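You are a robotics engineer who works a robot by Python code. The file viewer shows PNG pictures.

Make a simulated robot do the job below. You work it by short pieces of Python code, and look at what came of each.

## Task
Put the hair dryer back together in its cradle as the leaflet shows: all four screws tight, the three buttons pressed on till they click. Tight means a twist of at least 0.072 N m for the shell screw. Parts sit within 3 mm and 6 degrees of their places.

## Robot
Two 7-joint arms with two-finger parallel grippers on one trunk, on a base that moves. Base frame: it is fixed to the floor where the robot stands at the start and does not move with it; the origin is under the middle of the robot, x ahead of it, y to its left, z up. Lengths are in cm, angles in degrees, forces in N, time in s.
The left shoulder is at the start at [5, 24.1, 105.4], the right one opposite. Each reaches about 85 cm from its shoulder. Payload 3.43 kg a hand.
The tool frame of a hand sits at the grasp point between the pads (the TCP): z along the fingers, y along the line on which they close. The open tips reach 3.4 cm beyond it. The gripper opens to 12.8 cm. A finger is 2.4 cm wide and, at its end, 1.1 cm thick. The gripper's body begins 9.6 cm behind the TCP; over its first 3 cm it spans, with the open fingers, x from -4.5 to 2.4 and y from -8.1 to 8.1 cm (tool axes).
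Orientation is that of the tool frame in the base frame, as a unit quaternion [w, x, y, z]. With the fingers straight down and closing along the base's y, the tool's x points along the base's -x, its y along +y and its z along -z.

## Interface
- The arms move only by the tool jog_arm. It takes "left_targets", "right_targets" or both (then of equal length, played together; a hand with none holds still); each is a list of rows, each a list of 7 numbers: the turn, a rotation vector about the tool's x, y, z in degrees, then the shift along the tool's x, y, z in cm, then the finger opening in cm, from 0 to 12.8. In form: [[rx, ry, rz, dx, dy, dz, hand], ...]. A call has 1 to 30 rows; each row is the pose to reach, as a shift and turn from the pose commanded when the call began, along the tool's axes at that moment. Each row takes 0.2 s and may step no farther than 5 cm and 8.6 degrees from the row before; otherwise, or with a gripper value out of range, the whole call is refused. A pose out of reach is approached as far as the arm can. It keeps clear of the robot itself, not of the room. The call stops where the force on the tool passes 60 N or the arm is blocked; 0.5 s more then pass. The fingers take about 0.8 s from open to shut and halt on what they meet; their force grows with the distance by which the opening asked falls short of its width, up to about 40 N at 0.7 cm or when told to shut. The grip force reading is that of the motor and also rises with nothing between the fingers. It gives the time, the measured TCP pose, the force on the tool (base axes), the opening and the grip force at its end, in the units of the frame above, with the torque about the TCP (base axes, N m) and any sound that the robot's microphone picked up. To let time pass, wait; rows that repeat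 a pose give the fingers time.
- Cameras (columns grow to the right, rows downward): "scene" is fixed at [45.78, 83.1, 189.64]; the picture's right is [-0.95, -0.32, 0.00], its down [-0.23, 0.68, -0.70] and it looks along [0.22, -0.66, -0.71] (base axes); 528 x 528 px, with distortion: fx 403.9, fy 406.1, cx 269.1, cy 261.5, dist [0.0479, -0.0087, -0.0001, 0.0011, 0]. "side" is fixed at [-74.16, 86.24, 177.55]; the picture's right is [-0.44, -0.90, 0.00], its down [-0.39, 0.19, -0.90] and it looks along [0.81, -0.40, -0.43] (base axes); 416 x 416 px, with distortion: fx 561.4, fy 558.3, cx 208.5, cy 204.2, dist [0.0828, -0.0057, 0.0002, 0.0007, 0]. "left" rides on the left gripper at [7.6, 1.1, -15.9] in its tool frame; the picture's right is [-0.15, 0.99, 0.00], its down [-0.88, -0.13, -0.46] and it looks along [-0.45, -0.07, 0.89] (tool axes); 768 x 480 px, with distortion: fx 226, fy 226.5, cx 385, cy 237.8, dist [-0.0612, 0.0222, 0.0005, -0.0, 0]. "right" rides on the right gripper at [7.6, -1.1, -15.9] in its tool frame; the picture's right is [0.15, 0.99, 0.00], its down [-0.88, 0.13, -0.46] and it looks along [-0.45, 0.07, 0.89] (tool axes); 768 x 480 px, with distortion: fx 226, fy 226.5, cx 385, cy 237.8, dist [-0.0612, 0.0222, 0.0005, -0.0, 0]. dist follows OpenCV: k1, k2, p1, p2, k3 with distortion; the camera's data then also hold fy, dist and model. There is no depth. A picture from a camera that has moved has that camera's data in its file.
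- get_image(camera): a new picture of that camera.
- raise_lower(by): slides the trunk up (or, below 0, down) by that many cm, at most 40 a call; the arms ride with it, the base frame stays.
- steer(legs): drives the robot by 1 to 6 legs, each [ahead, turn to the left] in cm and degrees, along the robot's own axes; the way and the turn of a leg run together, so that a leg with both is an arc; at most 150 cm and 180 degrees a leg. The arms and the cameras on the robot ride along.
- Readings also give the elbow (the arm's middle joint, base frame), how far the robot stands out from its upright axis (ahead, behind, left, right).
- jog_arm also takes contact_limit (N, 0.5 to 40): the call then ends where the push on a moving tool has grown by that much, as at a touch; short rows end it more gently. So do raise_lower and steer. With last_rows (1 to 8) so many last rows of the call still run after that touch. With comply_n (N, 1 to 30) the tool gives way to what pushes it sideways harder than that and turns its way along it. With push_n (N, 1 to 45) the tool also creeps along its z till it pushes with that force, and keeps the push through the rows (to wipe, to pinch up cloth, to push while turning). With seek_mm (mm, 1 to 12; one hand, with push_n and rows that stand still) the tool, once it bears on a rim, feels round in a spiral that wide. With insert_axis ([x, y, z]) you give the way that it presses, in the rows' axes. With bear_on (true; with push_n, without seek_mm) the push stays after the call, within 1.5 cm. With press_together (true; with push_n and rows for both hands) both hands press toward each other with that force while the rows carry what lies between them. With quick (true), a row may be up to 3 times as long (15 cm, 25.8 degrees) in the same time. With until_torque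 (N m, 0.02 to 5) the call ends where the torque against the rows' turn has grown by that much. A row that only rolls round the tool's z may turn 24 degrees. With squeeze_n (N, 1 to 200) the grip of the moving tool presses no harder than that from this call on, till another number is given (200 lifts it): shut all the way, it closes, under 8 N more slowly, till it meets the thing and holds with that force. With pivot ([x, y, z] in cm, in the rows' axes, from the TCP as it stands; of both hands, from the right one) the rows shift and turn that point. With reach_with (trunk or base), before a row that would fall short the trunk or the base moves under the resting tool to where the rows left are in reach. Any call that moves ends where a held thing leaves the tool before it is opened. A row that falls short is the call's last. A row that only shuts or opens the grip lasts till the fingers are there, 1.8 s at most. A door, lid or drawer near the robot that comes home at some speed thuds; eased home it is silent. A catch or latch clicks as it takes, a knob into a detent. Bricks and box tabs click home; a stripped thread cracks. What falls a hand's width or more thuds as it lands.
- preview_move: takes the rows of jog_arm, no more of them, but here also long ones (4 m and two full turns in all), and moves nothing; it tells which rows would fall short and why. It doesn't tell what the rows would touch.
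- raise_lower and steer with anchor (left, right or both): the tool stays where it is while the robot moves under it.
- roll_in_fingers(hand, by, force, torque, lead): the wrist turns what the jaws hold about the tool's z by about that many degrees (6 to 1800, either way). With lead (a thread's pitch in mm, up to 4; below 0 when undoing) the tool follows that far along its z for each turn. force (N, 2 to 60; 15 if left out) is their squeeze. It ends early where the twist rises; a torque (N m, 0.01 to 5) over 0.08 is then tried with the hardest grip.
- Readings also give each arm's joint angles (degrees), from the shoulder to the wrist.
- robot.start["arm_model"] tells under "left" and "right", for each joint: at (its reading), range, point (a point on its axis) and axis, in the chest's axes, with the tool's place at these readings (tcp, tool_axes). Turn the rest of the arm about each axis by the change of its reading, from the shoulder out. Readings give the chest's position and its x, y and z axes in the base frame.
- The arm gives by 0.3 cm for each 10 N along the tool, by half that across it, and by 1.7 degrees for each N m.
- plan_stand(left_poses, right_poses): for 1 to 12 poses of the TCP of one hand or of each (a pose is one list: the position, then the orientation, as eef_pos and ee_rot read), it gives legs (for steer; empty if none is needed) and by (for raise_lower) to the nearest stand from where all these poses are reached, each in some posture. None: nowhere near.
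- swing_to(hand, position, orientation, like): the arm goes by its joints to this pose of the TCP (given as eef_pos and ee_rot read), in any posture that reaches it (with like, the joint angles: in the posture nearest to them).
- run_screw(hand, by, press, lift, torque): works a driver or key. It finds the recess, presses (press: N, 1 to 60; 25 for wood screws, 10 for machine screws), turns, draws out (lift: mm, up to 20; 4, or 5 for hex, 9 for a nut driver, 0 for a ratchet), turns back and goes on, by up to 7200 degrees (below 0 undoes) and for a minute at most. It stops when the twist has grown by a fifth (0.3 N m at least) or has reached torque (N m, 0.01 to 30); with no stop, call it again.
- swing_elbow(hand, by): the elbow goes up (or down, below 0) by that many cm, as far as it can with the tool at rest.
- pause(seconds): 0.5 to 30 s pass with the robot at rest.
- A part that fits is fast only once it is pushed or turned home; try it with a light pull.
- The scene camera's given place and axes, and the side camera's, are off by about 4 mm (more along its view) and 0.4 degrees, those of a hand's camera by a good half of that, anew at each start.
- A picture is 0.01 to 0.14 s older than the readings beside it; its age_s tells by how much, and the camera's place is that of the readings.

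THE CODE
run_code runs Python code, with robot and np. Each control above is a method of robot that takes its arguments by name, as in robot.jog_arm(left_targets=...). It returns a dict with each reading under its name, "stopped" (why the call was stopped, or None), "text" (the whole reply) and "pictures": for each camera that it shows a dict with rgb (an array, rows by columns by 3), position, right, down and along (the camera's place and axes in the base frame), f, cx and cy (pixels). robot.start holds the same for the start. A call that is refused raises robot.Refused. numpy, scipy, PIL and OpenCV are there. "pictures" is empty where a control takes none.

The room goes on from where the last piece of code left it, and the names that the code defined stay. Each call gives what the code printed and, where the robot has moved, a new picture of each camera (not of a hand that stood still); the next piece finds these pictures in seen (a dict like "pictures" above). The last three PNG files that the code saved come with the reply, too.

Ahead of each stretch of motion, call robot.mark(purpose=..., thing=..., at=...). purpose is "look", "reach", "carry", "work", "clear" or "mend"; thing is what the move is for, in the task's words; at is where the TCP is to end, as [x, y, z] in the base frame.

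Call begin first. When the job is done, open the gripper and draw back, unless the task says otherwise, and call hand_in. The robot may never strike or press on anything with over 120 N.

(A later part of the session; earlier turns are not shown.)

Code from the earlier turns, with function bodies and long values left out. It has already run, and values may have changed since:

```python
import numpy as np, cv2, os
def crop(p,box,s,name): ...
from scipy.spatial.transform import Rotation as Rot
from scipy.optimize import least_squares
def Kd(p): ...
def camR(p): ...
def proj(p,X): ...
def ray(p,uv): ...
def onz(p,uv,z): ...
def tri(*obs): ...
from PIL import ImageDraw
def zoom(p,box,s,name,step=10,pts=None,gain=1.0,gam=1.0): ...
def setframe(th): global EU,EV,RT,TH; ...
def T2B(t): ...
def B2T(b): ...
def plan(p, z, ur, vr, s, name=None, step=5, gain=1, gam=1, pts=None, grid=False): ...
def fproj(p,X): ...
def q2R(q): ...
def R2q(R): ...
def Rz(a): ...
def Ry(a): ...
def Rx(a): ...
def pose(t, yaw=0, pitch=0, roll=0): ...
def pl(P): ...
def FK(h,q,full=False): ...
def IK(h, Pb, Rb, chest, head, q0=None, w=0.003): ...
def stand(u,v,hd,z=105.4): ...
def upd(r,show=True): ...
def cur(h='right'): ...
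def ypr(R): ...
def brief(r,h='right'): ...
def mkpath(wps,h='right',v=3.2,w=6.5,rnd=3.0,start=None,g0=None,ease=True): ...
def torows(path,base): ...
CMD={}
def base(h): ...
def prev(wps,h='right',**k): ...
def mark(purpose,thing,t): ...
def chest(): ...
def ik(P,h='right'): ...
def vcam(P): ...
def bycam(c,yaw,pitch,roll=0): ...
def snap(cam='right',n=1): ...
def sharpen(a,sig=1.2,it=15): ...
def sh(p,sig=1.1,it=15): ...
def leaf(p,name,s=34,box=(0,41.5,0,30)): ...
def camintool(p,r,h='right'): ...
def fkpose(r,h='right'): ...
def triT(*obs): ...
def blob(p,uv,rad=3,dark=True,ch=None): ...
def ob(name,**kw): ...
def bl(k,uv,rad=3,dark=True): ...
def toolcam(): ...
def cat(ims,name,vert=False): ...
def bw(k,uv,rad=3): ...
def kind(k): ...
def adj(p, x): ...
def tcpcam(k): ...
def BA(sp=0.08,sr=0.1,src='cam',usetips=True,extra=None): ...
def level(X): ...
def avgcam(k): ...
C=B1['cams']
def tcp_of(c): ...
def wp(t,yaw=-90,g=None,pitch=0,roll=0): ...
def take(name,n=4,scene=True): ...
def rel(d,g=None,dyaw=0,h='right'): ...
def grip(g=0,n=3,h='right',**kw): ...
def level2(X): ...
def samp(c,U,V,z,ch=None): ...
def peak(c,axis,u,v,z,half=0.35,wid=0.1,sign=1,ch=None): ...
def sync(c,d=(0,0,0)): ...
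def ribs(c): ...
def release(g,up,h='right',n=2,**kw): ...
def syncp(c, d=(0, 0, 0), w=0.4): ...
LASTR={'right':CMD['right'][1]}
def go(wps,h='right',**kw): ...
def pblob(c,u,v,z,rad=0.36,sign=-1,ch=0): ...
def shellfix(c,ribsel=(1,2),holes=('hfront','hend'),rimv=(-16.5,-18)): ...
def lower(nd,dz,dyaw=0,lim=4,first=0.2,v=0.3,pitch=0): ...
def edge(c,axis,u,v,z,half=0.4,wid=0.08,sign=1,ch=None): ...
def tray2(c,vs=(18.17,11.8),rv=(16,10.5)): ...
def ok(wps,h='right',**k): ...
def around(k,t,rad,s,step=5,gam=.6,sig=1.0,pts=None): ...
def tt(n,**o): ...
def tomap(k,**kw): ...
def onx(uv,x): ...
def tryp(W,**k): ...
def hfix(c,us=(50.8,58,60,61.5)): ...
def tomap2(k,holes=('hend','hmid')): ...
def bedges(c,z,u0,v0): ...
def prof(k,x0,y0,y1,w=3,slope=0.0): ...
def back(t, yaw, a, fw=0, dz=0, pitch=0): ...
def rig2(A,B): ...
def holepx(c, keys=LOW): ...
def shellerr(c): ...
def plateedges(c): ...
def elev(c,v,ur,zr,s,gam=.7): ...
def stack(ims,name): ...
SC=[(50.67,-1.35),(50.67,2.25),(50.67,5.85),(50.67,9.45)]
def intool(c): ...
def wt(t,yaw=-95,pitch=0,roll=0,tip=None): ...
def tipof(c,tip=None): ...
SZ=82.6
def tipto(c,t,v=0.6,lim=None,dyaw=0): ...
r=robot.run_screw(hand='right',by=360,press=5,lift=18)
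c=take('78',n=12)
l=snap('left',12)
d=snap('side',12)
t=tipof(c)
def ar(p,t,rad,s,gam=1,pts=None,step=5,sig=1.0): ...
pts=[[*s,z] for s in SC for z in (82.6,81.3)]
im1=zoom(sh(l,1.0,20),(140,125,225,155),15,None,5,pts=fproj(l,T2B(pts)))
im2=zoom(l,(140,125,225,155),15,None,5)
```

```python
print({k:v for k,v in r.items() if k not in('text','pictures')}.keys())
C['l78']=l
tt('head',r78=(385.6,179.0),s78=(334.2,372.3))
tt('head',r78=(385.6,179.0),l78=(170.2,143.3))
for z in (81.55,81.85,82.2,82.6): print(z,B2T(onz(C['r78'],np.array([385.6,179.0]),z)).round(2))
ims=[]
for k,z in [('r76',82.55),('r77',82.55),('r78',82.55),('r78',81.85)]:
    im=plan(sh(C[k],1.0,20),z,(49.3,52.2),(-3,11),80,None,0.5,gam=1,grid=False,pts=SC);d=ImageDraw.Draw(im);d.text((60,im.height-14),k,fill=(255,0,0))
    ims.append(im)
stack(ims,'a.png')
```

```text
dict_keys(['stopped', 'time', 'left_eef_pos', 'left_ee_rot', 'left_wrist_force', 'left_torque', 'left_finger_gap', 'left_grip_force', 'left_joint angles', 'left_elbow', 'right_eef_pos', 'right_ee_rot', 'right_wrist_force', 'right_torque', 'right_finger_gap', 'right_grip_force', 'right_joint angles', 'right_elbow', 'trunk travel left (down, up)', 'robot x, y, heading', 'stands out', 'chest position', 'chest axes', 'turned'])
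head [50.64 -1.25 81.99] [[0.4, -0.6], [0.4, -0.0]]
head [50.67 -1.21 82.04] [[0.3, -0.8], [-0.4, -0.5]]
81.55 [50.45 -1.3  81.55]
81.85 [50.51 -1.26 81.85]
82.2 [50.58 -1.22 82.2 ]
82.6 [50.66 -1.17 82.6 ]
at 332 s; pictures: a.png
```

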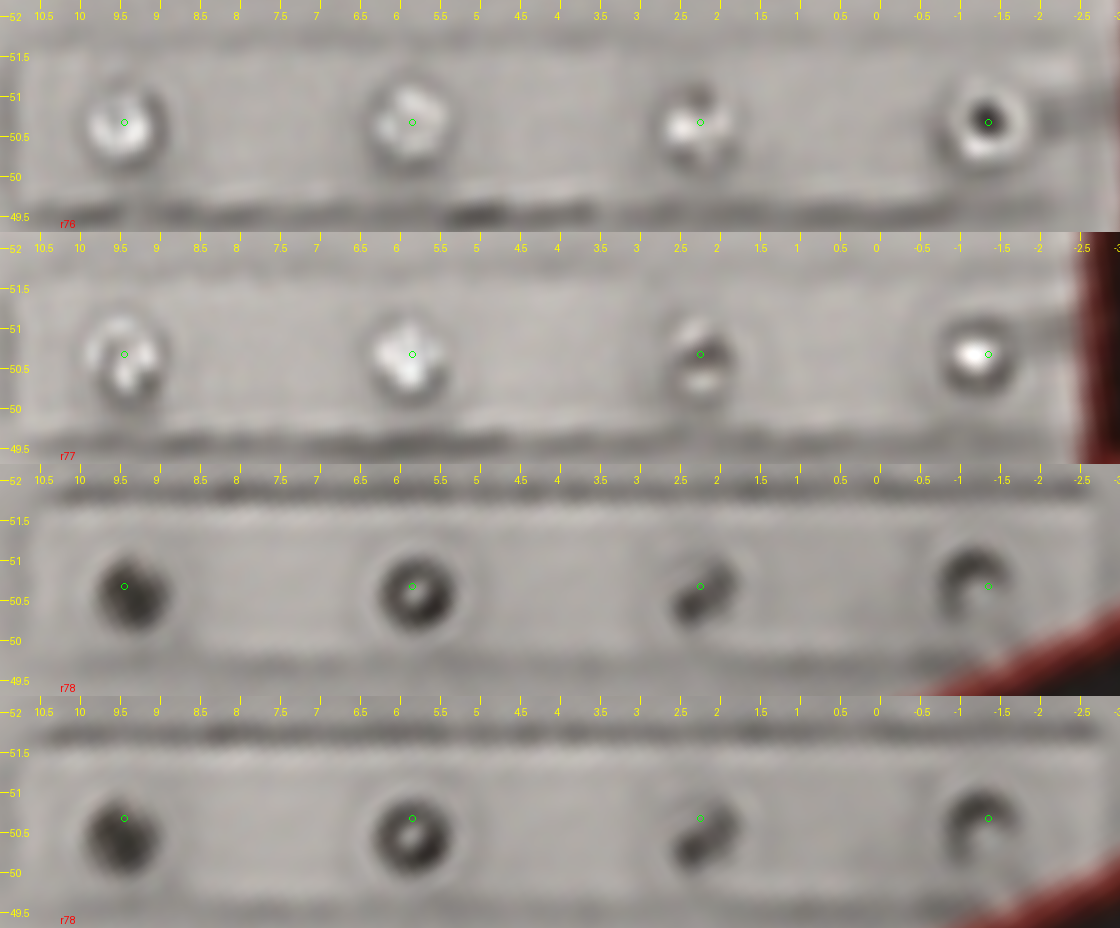

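```python
mark('mend','screw',B2T(cur()[0])-[0,0,0.6])
c=C['r78'];P0=tcp_of(c)[0]
r=go([rel([-0.02,-0.08,-0.15]),rel([-0.02,-0.08,-1.0])],v=0.1,rnd=0,ease=False,contact_limit=3)
print([x for x in r['text'].split('\n') if 'left' not in x[:5]])
c=take('79');t=tipof(c);print(t.round(2),B2T(tcp_of(c)[0]).round(2),ypr(tcp_of(c)[1]))
l2=snap('left',8)
cat([ar(c,t,14,16),ar(C['s79'],t,14,16),ar(l2,t,20,11.2)],'a.png')
```

```text
t 333.9 T [50.91 -1.07 99.27] ypr [-155.8    0.7    0.1] F [-0.6 -0.5 -2.8] M [ 0.03  0.01 -0.04] gap 4.19 grip 40.0 q [83.0, 29.1, -84.9, 138.7, -92.1, 95.7, 86.5] | stopped: stopped in row 5 (right hand): the force on the tool changed by as much as was asked; the commanded pose now lies on the row's line, as far along as the tool got | right joints allow a turn about the tool's z of: [80.0, -250.0] / stopped in row 5 (right hand): the force on the tool changed by as much as was asked; the commanded pose now lies on the row's line, as far along as the tool got
['time: 333.9', 'right_eef_pos: [46.77, 20.14, 99.27]', 'right_ee_rot: [0.003, 0.911, 0.412, -0.005]', 'right_wrist_force: [-0.3, -0.7, -2.8]', 'right_torque: [0.02, 0.02, -0.04]', 'right_finger_gap: 4.19', 'right_grip_force: 40.0', 'right_joint angles: [83.0, 29.1, -84.9, 138.7, -92.1, 95.7, 86.5]', 'right_elbow: [66.84, -2.32, 120.24]', "right joints allow a turn about the tool's z of: [80.0, -250.0]", 'trunk travel left (down, up): [-40.4, -0.3]', 'robot x, y, heading: [20.75, 17.37, 25.8]', 'stands out: [40.8, 28.0, 56.8, 43.4]', 'chest position: [20.83, 17.1, 123.31]', 'chest axes: [[0.8996, 0.4366, -0.0001], [-0.4366, 0.8996, 0.0], [0.0001, 0.0, 1.0]]', "stopped in row 5 (right hand): the force on the tool changed by as much as was asked; the commanded pose now lies on the row's line, as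 far along as the tool got"]
[50.73 -1.17 82.1 ] [50.82 -1.1  99.35] [-155.859    0.712    0.029]
at 334 s; pictures: scene, side, a.png
```

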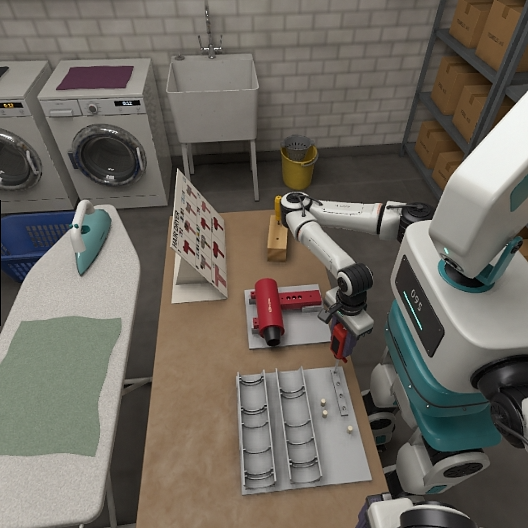

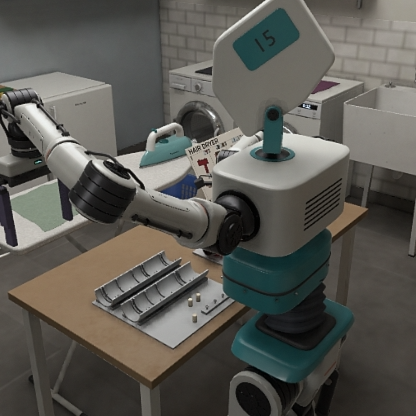

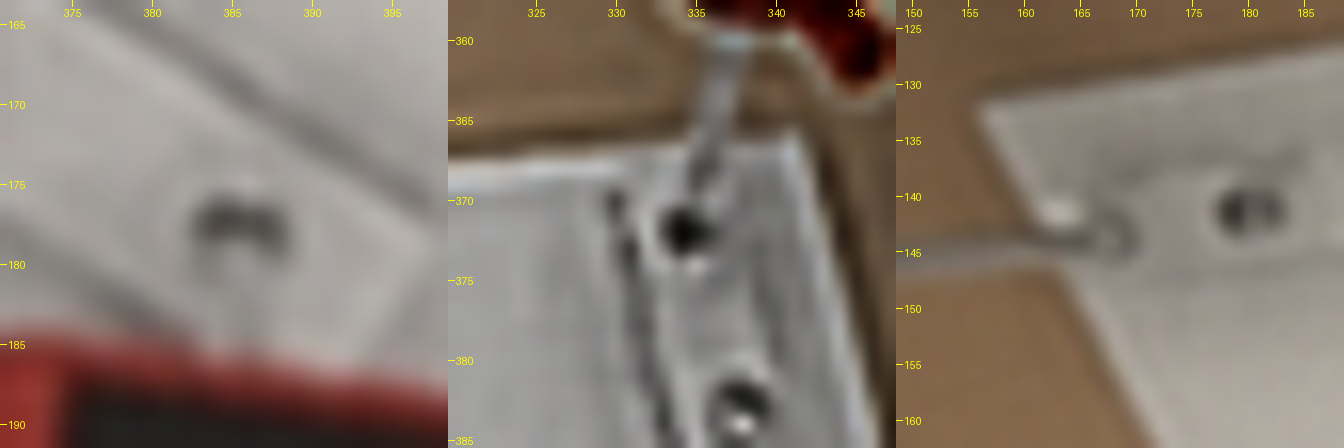

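```python
def rollrows(deg,n,g=0): return [[0,0,deg*(i+1)/n,0,0,0,g] for i in range(n)]
r=robot.jog_arm(right_targets=[[0,0,0,0,0,0,0]]*2+rollrows(-66,11)+[[0,0,-66,0,0,0,0]]*2,push_n=4,pivot=[0.1,0.02,17.25]);upd(r);CMD.pop('right',None);LASTR['right']=cur()[1]
print([x for x in r['text'].split('\n') if 'left' not in x[:5]])
c=take('80');t=tipof(c);print(t.round(2),B2T(tcp_of(c)[0]).round(2),ypr(tcp_of(c)[1]))
l2=snap('left',8)
cat([ar(c,t,14,16),ar(C['s80'],t,14,16),ar(l2,t,20,11.2)],'a.png')
```

```text
t 337.1 T [51.01 -1.2  99.24] ypr [-89.8   0.5  -0.6] F [ 0.9 -0.1 -0.2] M [ 0.   -0.02 -0.02] gap 4.19 grip 40.0 q [83.2, 29.0, -85.4, 138.5, -92.2, 95.6, 20.5] | stopped: None | right joints allow a turn about the tool's z of: [150.0, -190.0]
['time: 337.1', 'right_eef_pos: [46.92, 20.06, 99.24]', 'right_ee_rot: [0.001, 0.54, 0.842, -0.007]', 'right_wrist_force: [0.8, 0.3, -0.2]', 'right_mean force: [0.0, 0.04, 0.8]', 'right_torque: [0.01, -0.02, -0.02]', 'right_finger_gap: 4.19', 'right_grip_force: 40.0', 'right_joint angles: [83.2, 29.0, -85.4, 138.5, -92.2, 95.6, 20.5]', 'right_elbow: [66.69, -2.17, 120.0]', "right joints allow a turn about the tool's z of: [150.0, -190.0]", 'trunk travel left (down, up): [-40.4, -0.3]', 'robot x, y, heading: [20.75, 17.37, 25.8]', 'stands out: [40.8, 28.0, 56.8, 43.3]', 'chest position: [20.82, 17.1, 123.31]', 'chest axes: [[0.8996, 0.4366, 0.0], [-0.4366, 0.8996, 0.0], [0.0, 0.0, 1.0]]']
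[50.76 -1.26 81.97] [50.92 -1.2  99.22] [-89.882   0.508  -0.609]
at 337 s; pictures: scene, right, side, a.png
```

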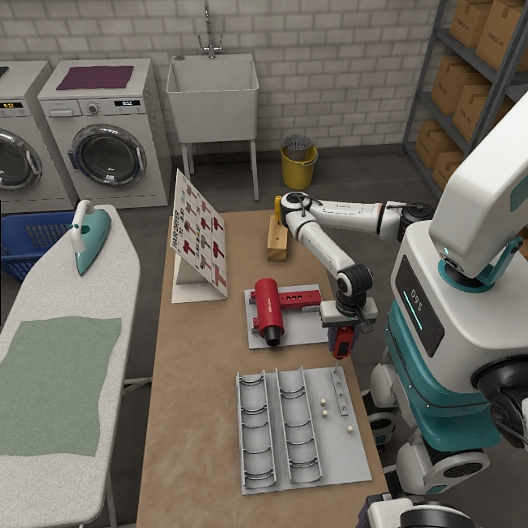

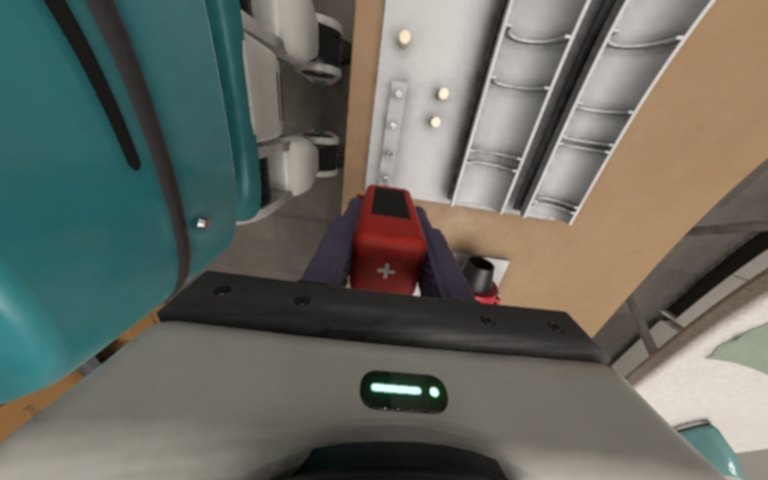

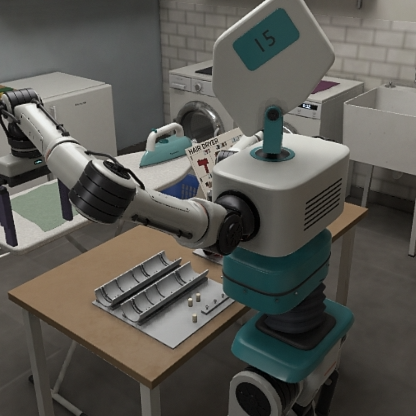

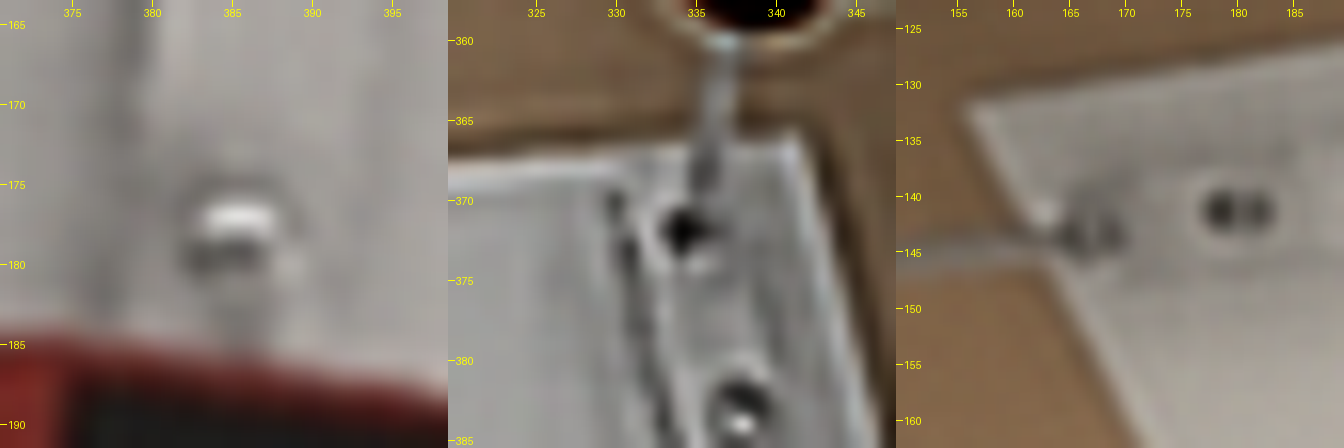

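```python
mark('carry','screw',B2T(cur()[0])+[0,0,2.5])
r=go([rel([0,0,2.5])],v=0.4)
c=take('81');t=tipof(c);print(t.round(2),B2T(tcp_of(c)[0]).round(2),ypr(tcp_of(c)[1]))
l2=snap('left',8)
cat([ar(c,t,14,16),ar(C['s81'],t,14,16),ar(l2,t,20,11.2)],'a.png')
```

```text
t 339.3 T [ 50.88  -1.16 101.44] ypr [-90.1   0.4  -0.7] F [-0.6 -0.2 -3.1] M [ 0.01  0.02 -0.01] gap 4.19 grip 39.9 q [85.8, 28.7, -81.8, 138.5, -87.0, 97.1, 21.1] | stopped: None | right joints allow a turn about the tool's z of: [150.0, -190.0]
[50.64 -1.13 84.28] [ 50.82  -1.09 101.53] [-90.047   0.449  -0.672]
at 339 s; pictures: scene, right, side, a.png
```

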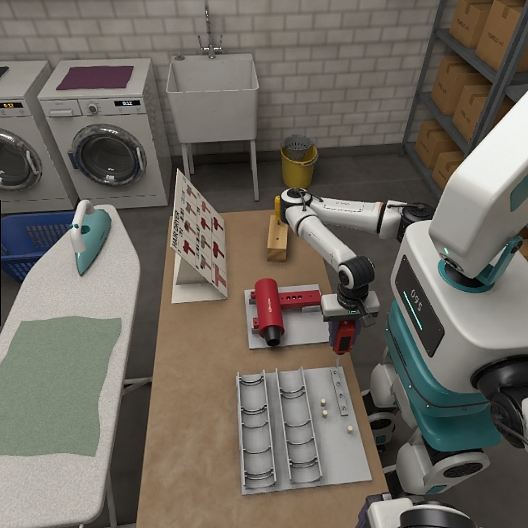

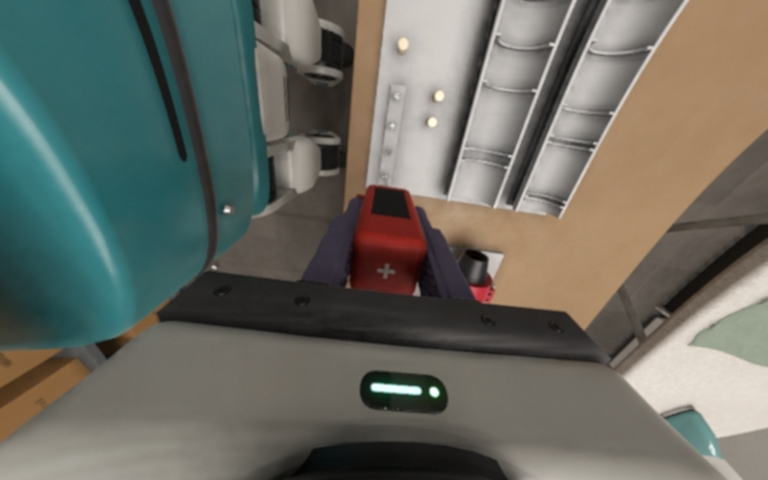

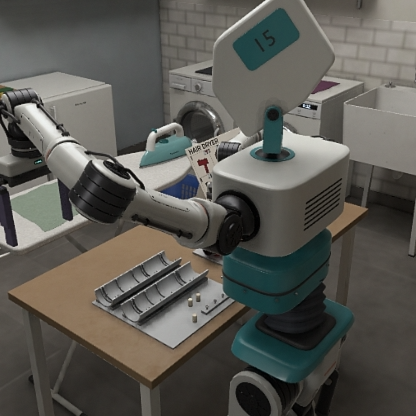

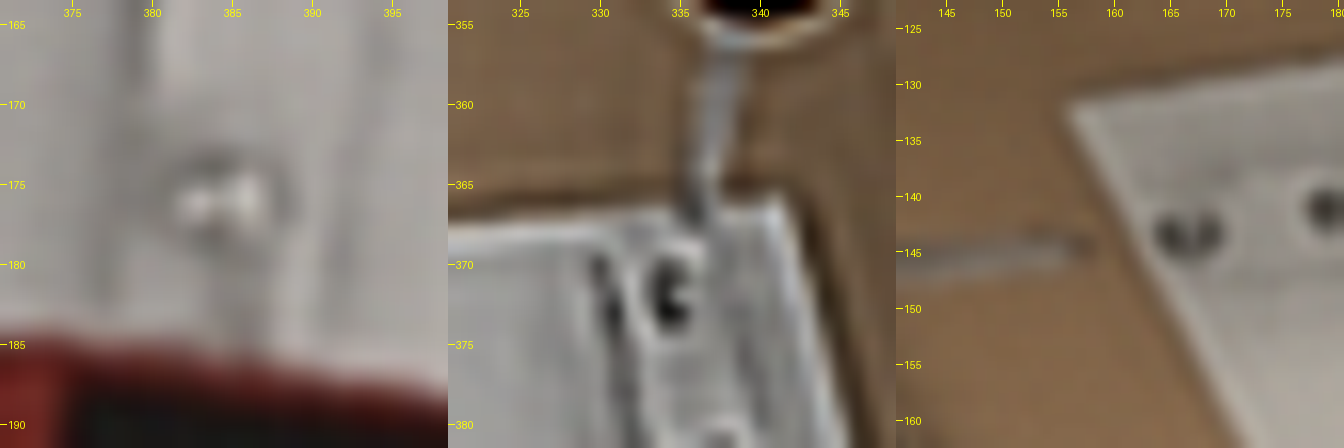

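```python
C['l81']=snap('left',12);take('81',n=12)
def disc(c,u,v,z,R=0.62,ch=None,sign=1,f=None):
    # centre of a bright disc: fit by edge positions along rays
    ang=np.linspace(0,2*np.pi,32,endpoint=False);rr=np.linspace(R-0.35,R+0.35,36)
    for it in range(3):
        U=u+np.cos(ang)[:,None]*rr;V=v+np.sin(ang)[:,None]*rr
        w=(samp(c,U,V,z,0)-samp(c,U,V,z,2)) if ch=='rb' else samp(c,U,V,z,ch)
        g=-np.gradient(w,axis=1)*sign;e=np.clip(g-0.6*g.max(1,keepdims=True),0,None);re=(e*rr).sum(1)/np.maximum(e.sum(1),1e-9);wg=g.max(1).clip(0)
        A=np.c_[np.cos(ang),np.sin(ang),np.ones(32)]
        s=least_squares(lambda x:(A@x-re)*np.sqrt(wg/wg.mean()),[0,0,R],loss='soft_l1',f_scale=0.03).x
        u+=s[0];v+=s[1]
    return np.array([u,v,s[2]])
BT={'A':(50.4,15.1),'B':(56.1,10.39),'C':(55.93,7.15)}
for k in ['r76','r77','r78','r79','r80','r81','r44','r45','r55','r38']:
    print(k,[disc(C[k],*BT[b],82.8,ch=0).round(2).tolist() for b in BT])
ims=[plan(sh(C[k],1.0,20),82.8,(48.5,58),(4,17),34,None,1,gam=1,grid=False,pts=list(BT.values())) for k in ('r76','r78','r81')]
cat(ims,'a.png')
```

```text
r76 [[50.4, 15.03, 0.61], [56.07, 10.34, 0.6], [55.86, 7.13, 0.59]]
r77 [[50.44, 15.04, 0.6], [56.1, 10.35, 0.61], [55.88, 7.13, 0.59]]
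r78 [[50.31, 14.98, 0.61], [56.0, 10.28, 0.6], [55.82, 7.07, 0.61]]
r79 [[50.37, 15.04, 0.6], [56.06, 10.35, 0.61], [55.87, 7.12, 0.61]]
r80 [[50.45, 15.01, 0.61], [56.15, 10.3, 0.61], [55.93, 7.08, 0.6]]
r81 [[50.36, 15.06, 0.6], [56.01, 10.36, 0.6], [55.81, 7.15, 0.6]]
r44 [[50.43, 15.12, 0.61], [56.15, 10.39, 0.61], [55.94, 7.15, 0.6]]
r45 [[50.37, 14.99, 0.61], [56.08, 10.29, 0.61], [55.88, 7.06, 0.6]]
r55 [[50.38, 14.98, 0.58], [56.12, 10.25, 0.6], [55.92, 7.02, 0.59]]
r38 [[50.42, 15.13, 0.63], [56.12, 10.41, 0.61], [55.92, 7.19, 0.62]]
at 339 s; pictures: a.png
```

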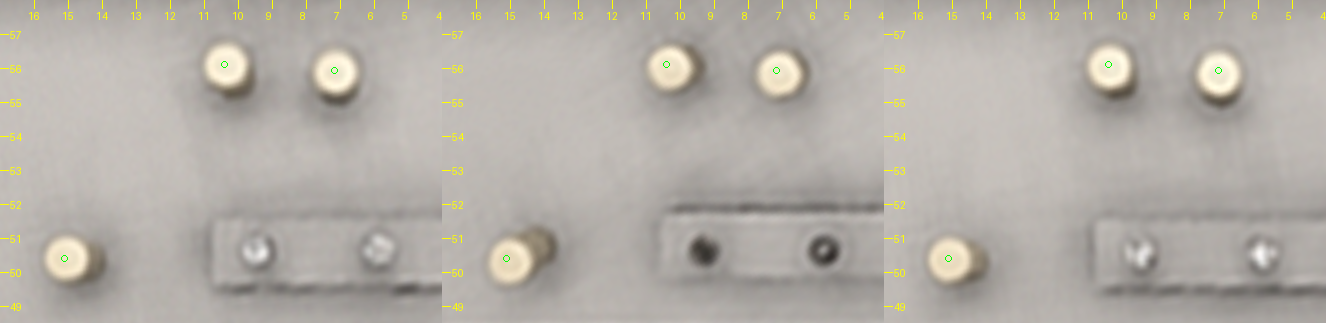

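```python
BREF={'A':(50.40,15.04),'B':(56.09,10.33),'C':(55.89,7.12)}
def boff(c,keys='ABC'):
    return np.mean([disc(c,*BREF[b],82.8,ch=0)[:2]-BREF[b] for b in keys],0)
def shaftoff(p,c,off,zr=(11.5,14.0),x=0.1,y=0.02):
    P,R=tcp_of(c);P=P-T2B([*off,0])
    zs=np.linspace(*zr,12);X=np.array([B2T(P+R@np.array([x,y,z])) for z in zs])
    du=np.linspace(-1.0,1.0,81)
    Rr=samp(p,X[:,0,None]+du,X[:,1,None],X[:,2,None],0);Bb=samp(p,X[:,0,None]+du,X[:,1,None],X[:,2,None],2)
    Rr=Rr.mean(0);Bb=Bb.mean(0);bgR=np.r_[Rr[:6],Rr[-6:]].mean();bgB=np.r_[Bb[:6],Bb[-6:]].mean()
    # coverage from red-blue difference (independent of the shaft's brightness)
    w=1-(Rr-Bb)/(bgR-bgB);e=np.clip(w-0.3*w.max(),0,None)
    return round(float((e*du).sum()/e.sum()),3),round(float(w.max()),2)
for n in ['76','77','78','79','80','81']:
    c=C['r'+n];o=boff(c)
    print(n,ypr(tcp_of(c)[1]).round(1),o.round(2),'scene',shaftoff(C['s'+n],c,o,(10.3,12.5)),'left',shaftoff(C['l'+n],c,o,(11,14)) if 'l'+n in C else None)
for k in ['s76','s78','s81','l78','l81']:
    print(k,[ (disc(C[k],*BREF[b],82.8,ch='rb')[:2]-BREF[b]).round(2).tolist() for b in 'ABC'])
```

```text
76 [-89.9  -0.1   0.1] [-0.02  0.  ] scene (-0.106, 0.67) left None
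77 [-89.9  -0.1   0.2] [0.01 0.01] scene (-0.076, 0.62) left None
78 [-155.8    0.7    0. ] [-0.08 -0.05] scene (-0.105, 0.61) left (0.079, 0.52)
79 [-155.9    0.7    0. ] [-0.03  0.01] scene (-0.103, 0.61) left None
80 [-89.9   0.5  -0.6] [ 0.05 -0.04] scene (-0.076, 0.6) left None
81 [-90.    0.4  -0.7] [-0.07  0.02] scene (-0.07, 0.62) left (0.115, 0.5)
s76 [[-0.0, 0.09], [-0.02, 0.1], [0.02, 0.11]]
s78 [[-0.02, 0.14], [-0.07, 0.08], [0.02, 0.09]]
s81 [[-0.01, 0.13], [-0.05, 0.1], [0.03, 0.11]]
l78 [[0.11, -0.36], [0.1, -0.5], [0.08, -0.51]]
l81 [[0.12, -0.43], [0.08, -0.47], [0.06, -0.56]]
at 339 s; pictures: none, as the robot has not moved
```

```python
def along(p,c,off,camoff,x=0.08,y=0.02):
    P,R=tcp_of(c);P=P-T2B([*off,0])+T2B([*camoff,0])
    zs=np.arange(14.5,18.01,0.2);X=np.array([B2T(P+R@np.array([x,y,z])) for z in zs])
    du=np.linspace(-0.7,0.7,29)
    Rr=samp(p,X[:,0,None]+du,X[:,1,None],X[:,2,None],0);Bb=samp(p,X[:,0,None]+du,X[:,1,None],X[:,2,None],2)
    D=Rr-Bb;bg=(D[:,:2].mean(1)+D[:,-2:].mean(1))/2
    for z,w,g in zip(zs,(1-D/bg[:,None]).sum(1)*0.05,bg): print(round(z,1),round(w,3),round(g),end=' | ')
    print()
along(C['l81'],C['r81'],boff(C['r81']),(0.1,-0.5))
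along(C['s76'],C['r76'],boff(C['r76']),(-0.08,0.1))
P,R=tcp_of(C['r81']);P=P-T2B([*boff(C['r81']),0])+T2B([0.1,-0.5,0])
pts=[B2T(P+R@np.array([0.08,0.02,z])) for z in (15,16,17)]+[[s[0]+0.1,s[1]-0.5,z] for s in SC for z in (82.6,81.55)]
zoom(sh(C['l81'],1.0,20),(140,130,200,155),21,'a.png',5,pts=fproj(C['l81'],T2B(pts)))
```

```text
14.5 0.346 50 | 14.7 0.333 49 | 14.9 0.327 49 | 15.1 0.333 50 | 15.3 0.322 49 | 15.5 0.307 49 | 15.7 0.306 50 | 15.9 0.294 50 | 16.1 0.261 50 | 16.3 0.217 50 | 16.5 0.163 50 | 16.7 0.102 50 | 16.9 0.057 49 | 17.1 0.031 47 | 17.3 0.028 44 | 17.5 0.023 38 | 17.7 0.011 31 | 17.9 0.02 25 | 
14.5 0.423 37 | 14.7 0.417 37 | 14.9 0.417 37 | 15.1 0.422 37 | 15.3 0.428 37 | 15.5 0.429 36 | 15.7 0.422 35 | 15.9 0.41 33 | 16.1 0.4 31 | 16.3 0.385 28 | 16.5 0.357 24 | 16.7 0.32 19 | 16.9 0.287 15 | 17.1 0.264 11 | 17.3 0.239 9 | 17.5 0.203 7 | 17.7 0.191 5 | 17.9 0.238 4 |
at 339 s; pictures: a.png
```

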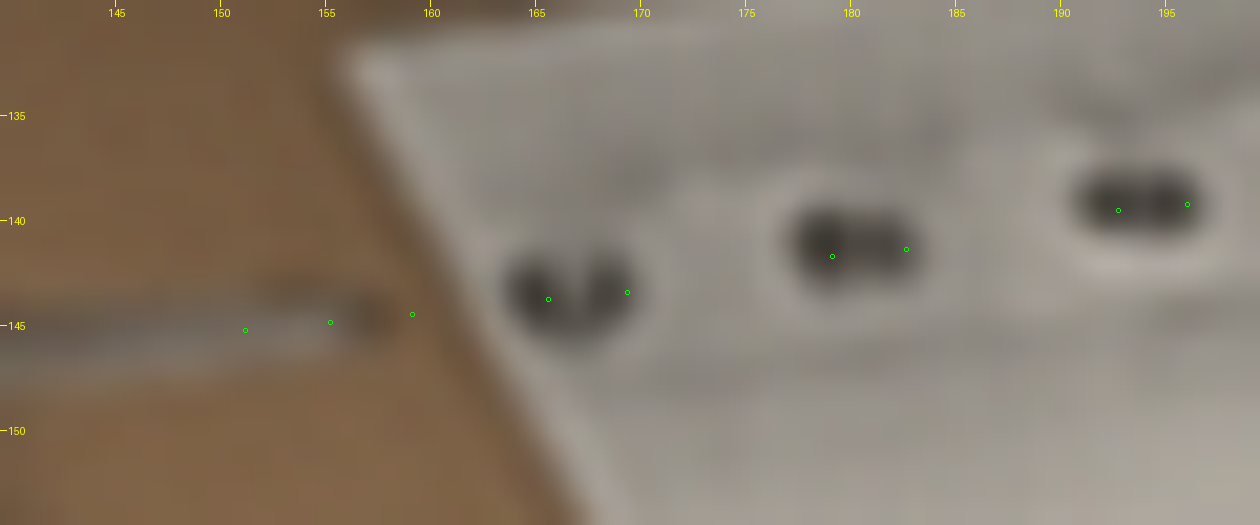

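```python
TIP=np.array([0.08,0.02,16.75])
def shift(c,off):
    d=dict(c);d['position']=np.array(c['position'])-T2B([off[0],off[1],0]);return d
def circ(im,q,ur,vr,s,R=0.45,col=(255,80,0)):
    d=ImageDraw.Draw(im);x=(vr[1]-q[1])*s;y=(ur[1]-q[0])*s;d.ellipse([x-R*s,y-R*s,x+R*s,y+R*s],outline=col);d.ellipse([x-2,y-2,x+2,y+2],outline=col)
ims=[]
for k in ['r44','r45','r76','r78','r79','r81']:
    c=shift(C[k],boff(C[k]))
    im=plan(sh(c,1.0,20),82.55,(49.7,51.7),(-3,11),90,None,0.5,gam=1);ImageDraw.Draw(im).text((60,im.height-14),k,fill=(255,0,0))
    for q in SC: circ(im,q,(49.7,51.7),(-3,11),90)
    ims.append(im)
stack(ims,'a.png')
```

```text
at 339 s; pictures: a.png
```

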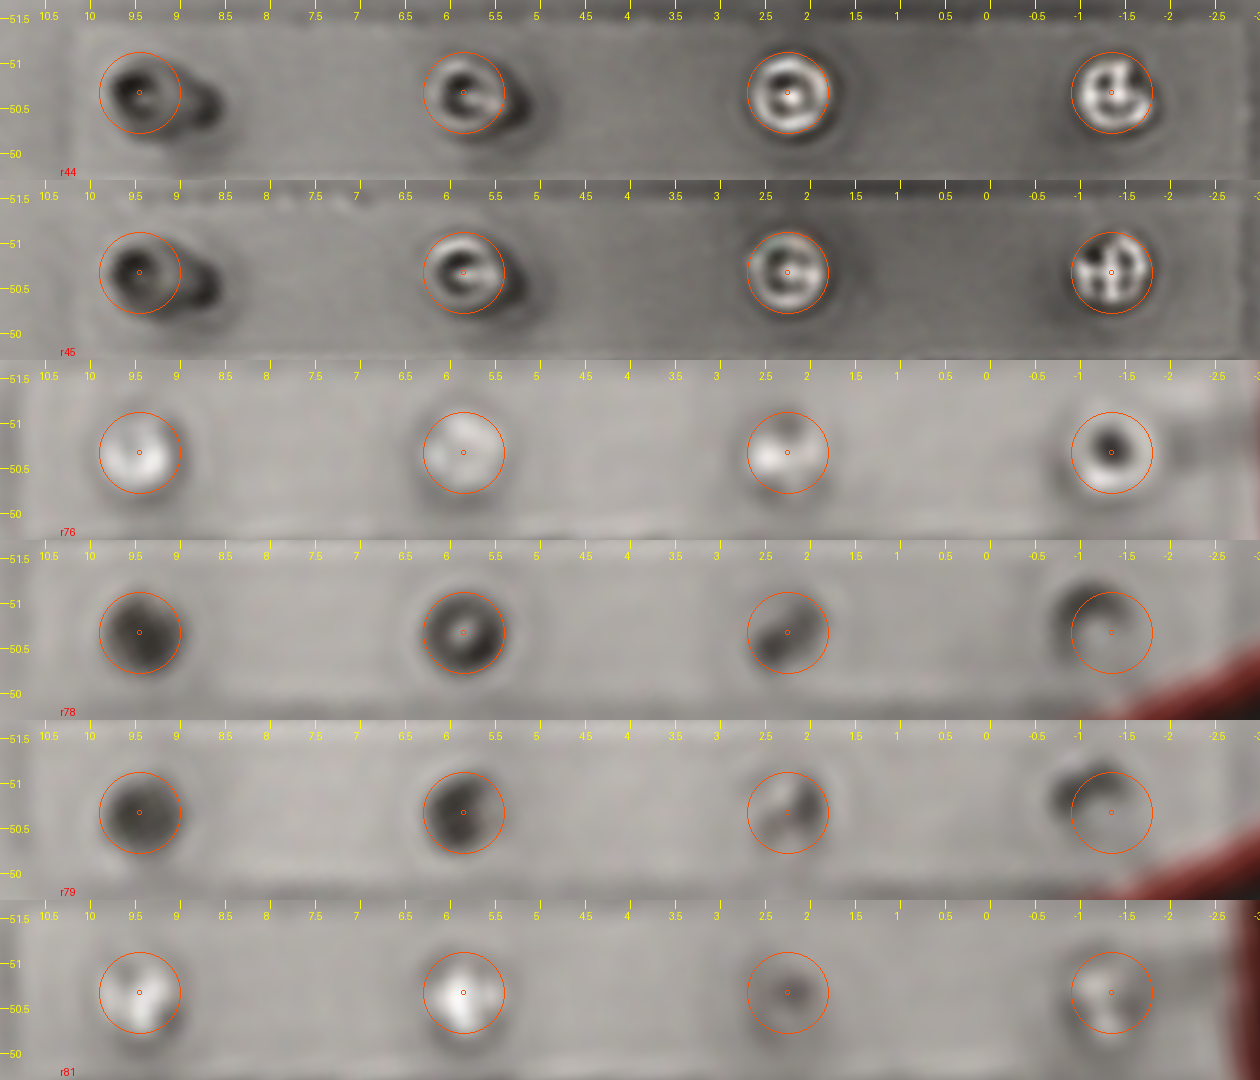

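```python
def aim(c,t,yaw=-90,off=(0,0),v=0.5,lim=None,w=0.7):
    # move so that the tip comes to t (in the reference map), using picture c whose map offset is off
    P,R=tcp_of(c);P=P-T2B([off[0],off[1],0]);Pt,Rt,_=wt(t,yaw)
    b=base('right')
    dR=Rot.from_matrix(Rt@R.T)
    Rn=dR.as_matrix()@b[1]
    kw={} if lim is None else dict(contact_limit=lim)
    return go([(b[0]+Pt-P,Rn,None)],v=v,rnd=0,**kw)
def look(n,t,offf=boff,show=True):
    c=take(n);o=offf(c) if offf else np.zeros(2);tp=tipof(c)-[o[0],o[1],0]
    print(n,'tip',tp.round(2),'err',(tp-np.array(t)).round(2),'off',o.round(2),ypr(tcp_of(c)[1]).round(1))
    return c,o,tp
mark('reach','screw',B2T(wt([*SC[0],SZ+0.5],-90)[0]))
r=aim(C['r81'],[*SC[0],SZ+0.5],-90,boff(C['r81']))
c,o,tp=look('82',[*SC[0],SZ+0.5])
l2=snap('left',8);cs=shift(c,o)
cat([ar(cs,tp,14,16,pts=[tp,[*SC[0],SZ]]),ar(C['s82'],tp,14,16),ar(l2,tp,20,11.2)],'a.png')
```

```text
t 340.9 T [50.7  -1.52 99.75] ypr [-90.  -0.   0.] F [ 0.5  0.2 -4.1] M [ 0.02 -0.02 -0.03] gap 4.19 grip 40.2 q [83.6, 29.9, -84.2, 140.0, -91.6, 95.9, 21.1] | stopped: None | right joints allow a turn about the tool's z of: [150.0, -60.0]
82 tip [50.67 -1.37 83.03] err [ 0.   -0.02 -0.07] off [-0.05  0.02] [-90.   0.  -0.]
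at 341 s; pictures: scene, right, side, a.png
```

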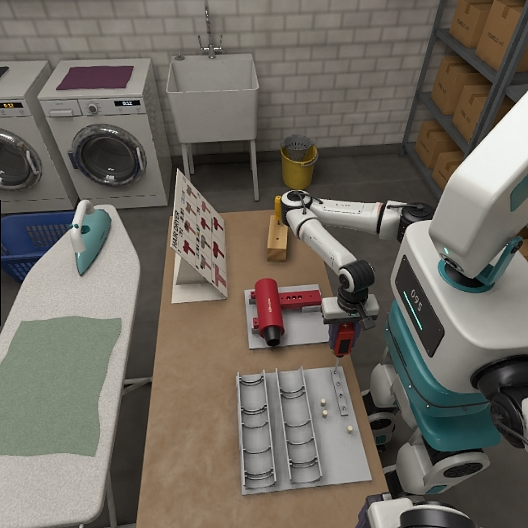

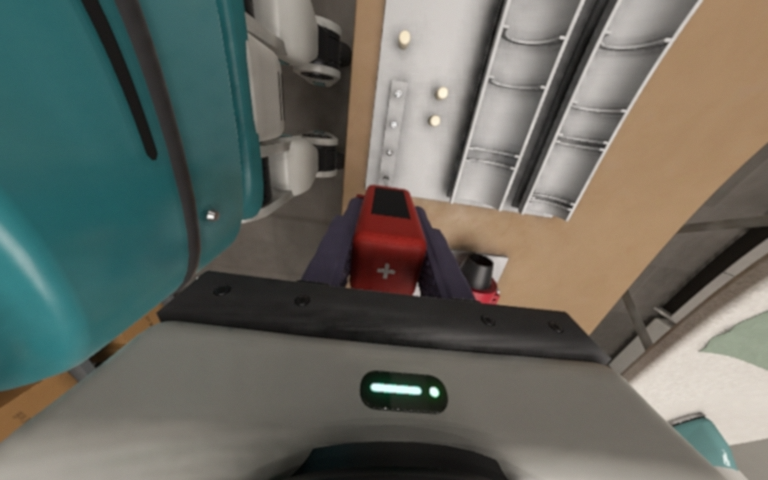

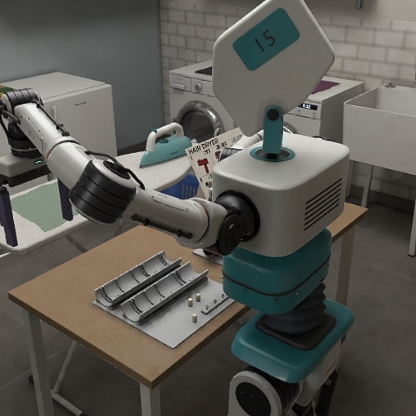

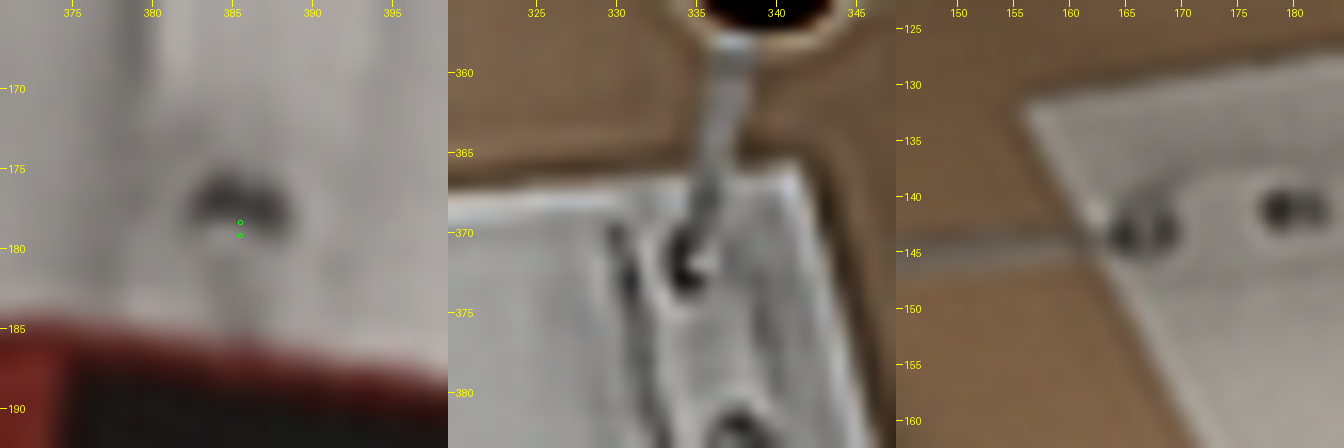

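```python
def show(r): print([x for x in r['text'].split('\n') if not x.startswith(('left','chest','stands','robot x','trunk','right joints','right_elbow'))])
mark('work','screw',B2T(cur()[0])+[0,0,1.0])
r=robot.run_screw(hand='right',by=360,press=7,lift=18);upd(r);CMD.pop('right',None);LASTR['right']=cur()[1]
show(r)
c,o,tp=look('83',[*SC[0],SZ])
l2=snap('left',8);cs=shift(c,o)
cat([ar(cs,tp,14,16,pts=[tp,[*SC[0],SZ]]),ar(C['s83'],tp,14,16),ar(l2,tp,20,11.2)],'a.png')
```

```text
t 434.7 T [50.82 -1.24 99.5 ] ypr [-155.8    0.1   -0.4] F [-0.6 -0.6 -3.2] M [-0.02 -0.02  0.01] gap 4.19 grip 40.5 q [80.0, 29.8, -81.7, 139.8, -93.1, 98.3, 86.5] | stopped: the bit has found no recess | turned: 0.0 / stopped: the bit has found no recess
['time: 434.7', 'right_eef_pos: [46.76, 19.95, 99.5]', 'right_ee_rot: [-0.003, 0.911, 0.412, -0.002]', 'right_wrist_force: [-0.3, -0.8, -3.2]', 'right_torque: [-0.01, -0.03, 0.01]', 'right_finger_gap: 4.19', 'right_grip_force: 40.5', 'right_joint angles: [80.0, 29.8, -81.7, 139.8, -93.1, 98.3, 86.5]', 'turned: 0.0', 'stopped: the bit has found no recess']
83 tip [50.81 -1.22 82.77] err [0.14 0.13 0.17] off [0.04 0.12] [-155.9   -0.    -0.4]
at 435 s; pictures: scene, right, left, side, a.png
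```

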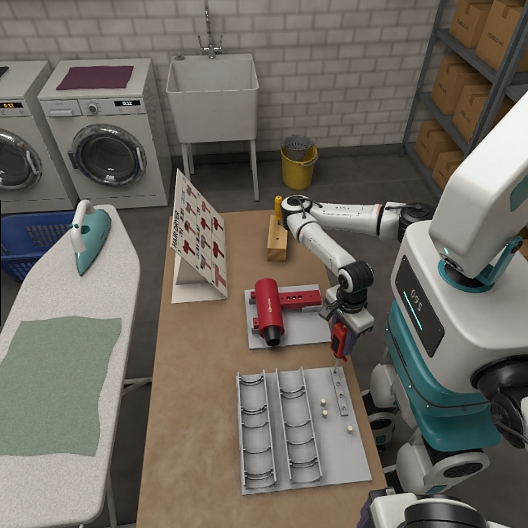

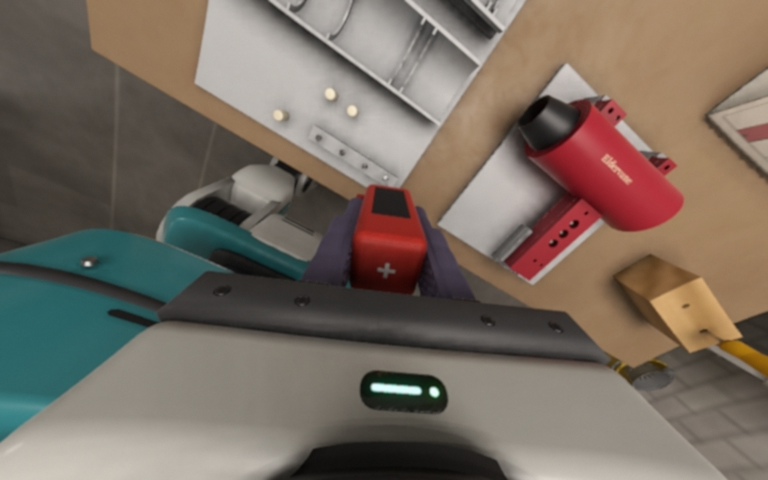

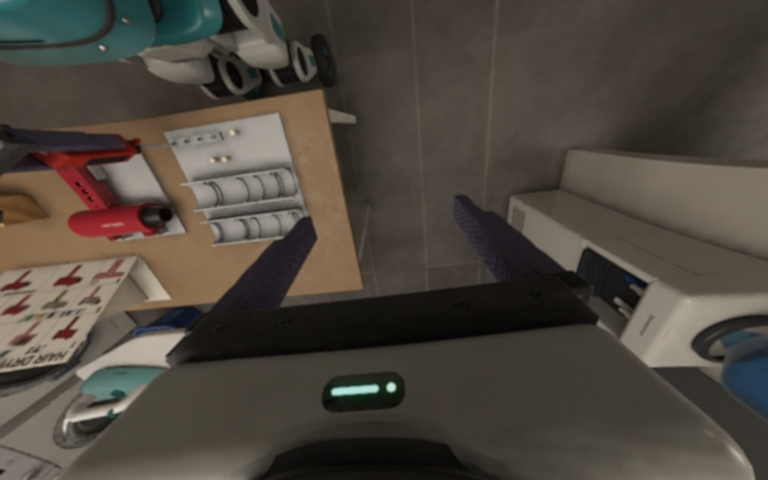

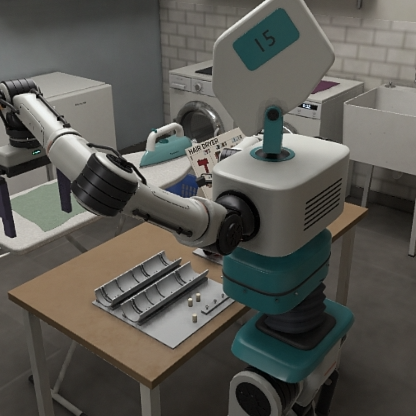

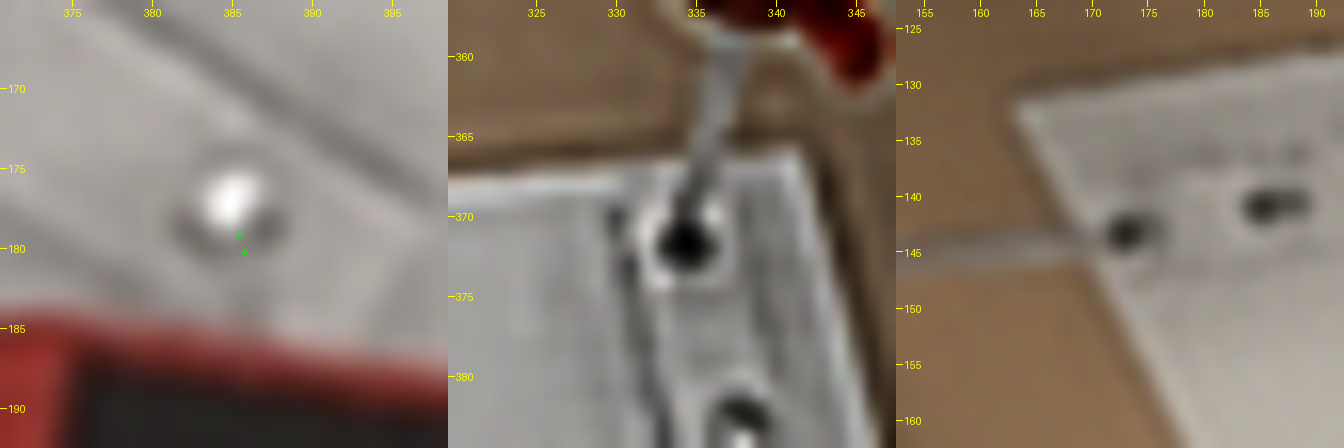

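```python
print(r['text'])
def dshift(k,k0='r75'):
    out=[]
    for box in [(374,258,398,282),(366,182,412,222)]:
        a=C[k0]['rgb'].astype(np.float32)[box[1]:box[3],box[0]:box[2]];b=C[k]['rgb'].astype(np.float32)[box[1]:box[3],box[0]:box[2]]
        if box[1]>250: a=a[...,1];b=b[...,1]
        else: a=(a[...,0]-a[...,1])[7:];b=(b[...,0]-b[...,1])[7:]
        M=np.eye(2,3,dtype=np.float32);cc,M=cv2.findTransformECC(a,b,M,cv2.MOTION_TRANSLATION,(3,100,1e-6),None,1);out.append(M[:,2].round(2).tolist())
    return out
for k in ['r76','r77','r78','r80','r82','r83']: print(k,dshift(k))
cat([zoom(sh(C[k],1.0,20),(345,170,430,295),7,None,5,gam=.8) for k in ('r82','r83')],'a.png')
```

```text
time: 434.7
left_eef_pos: [34.58, 71.88, 126.07]
left_ee_rot: [0.0, -0.224, 0.975, -0.001]
left_wrist_force: [0.1, -0.3, -0.6]
left_torque: [0.0, 0.01, 0.0]
left_finger_gap: 12.81
left_grip_force: 0.0
left_joint angles: [-3.8, 124.3, 23.3, 92.2, 126.3, -104.0, 15.2]
left_elbow: [6.44, 64.99, 141.26]
right_eef_pos: [46.76, 19.95, 99.5]
right_ee_rot: [-0.003, 0.911, 0.412, -0.002]
right_wrist_force: [-0.3, -0.8, -3.2]
right_torque: [-0.01, -0.03, 0.01]
right_finger_gap: 4.19
right_grip_force: 40.5
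right_joint angles: [80.0, 29.8, -81.7, 139.8, -93.1, 98.3, 86.5]
right_elbow: [66.55, -2.72, 118.54]
trunk travel left (down, up): [-40.3, -0.2]
robot x, y, heading: [20.75, 17.37, 25.8]
stands out: [40.8, 28.0, 56.1, 43.9]
chest position: [20.83, 17.1, 123.31]
chest axes: [[0.8996, 0.4366, -0.0001], [-0.4366, 0.8996, 0.0], [0.0001, 0.0, 1.0]]
turned: 0.0
stopped: the bit has found no recess
r76 [[-0.03999999910593033, 0.3799999952316284], [0.05000000074505806, 0.029999999329447746]]
r77 [[0.019999999552965164, 0.3799999952316284], [0.03999999910593033, 0.029999999329447746]]
r78 [[-0.1899999976158142, 0.3700000047683716], [-0.029999999329447746, 0.5799999833106995]]
r80 [[-0.28999999165534973, 0.75], [-0.019999999552965164, 0.550000011920929]]
r82 [[-0.23999999463558197, 0.6499999761581421], [-0.009999999776482582, 0.5299999713897705]]
r83 [[0.019999999552965164, -0.33000001311302185], [0.1599999964237213, -0.029999999329447746]]
at 435 s; pictures: a.png
```

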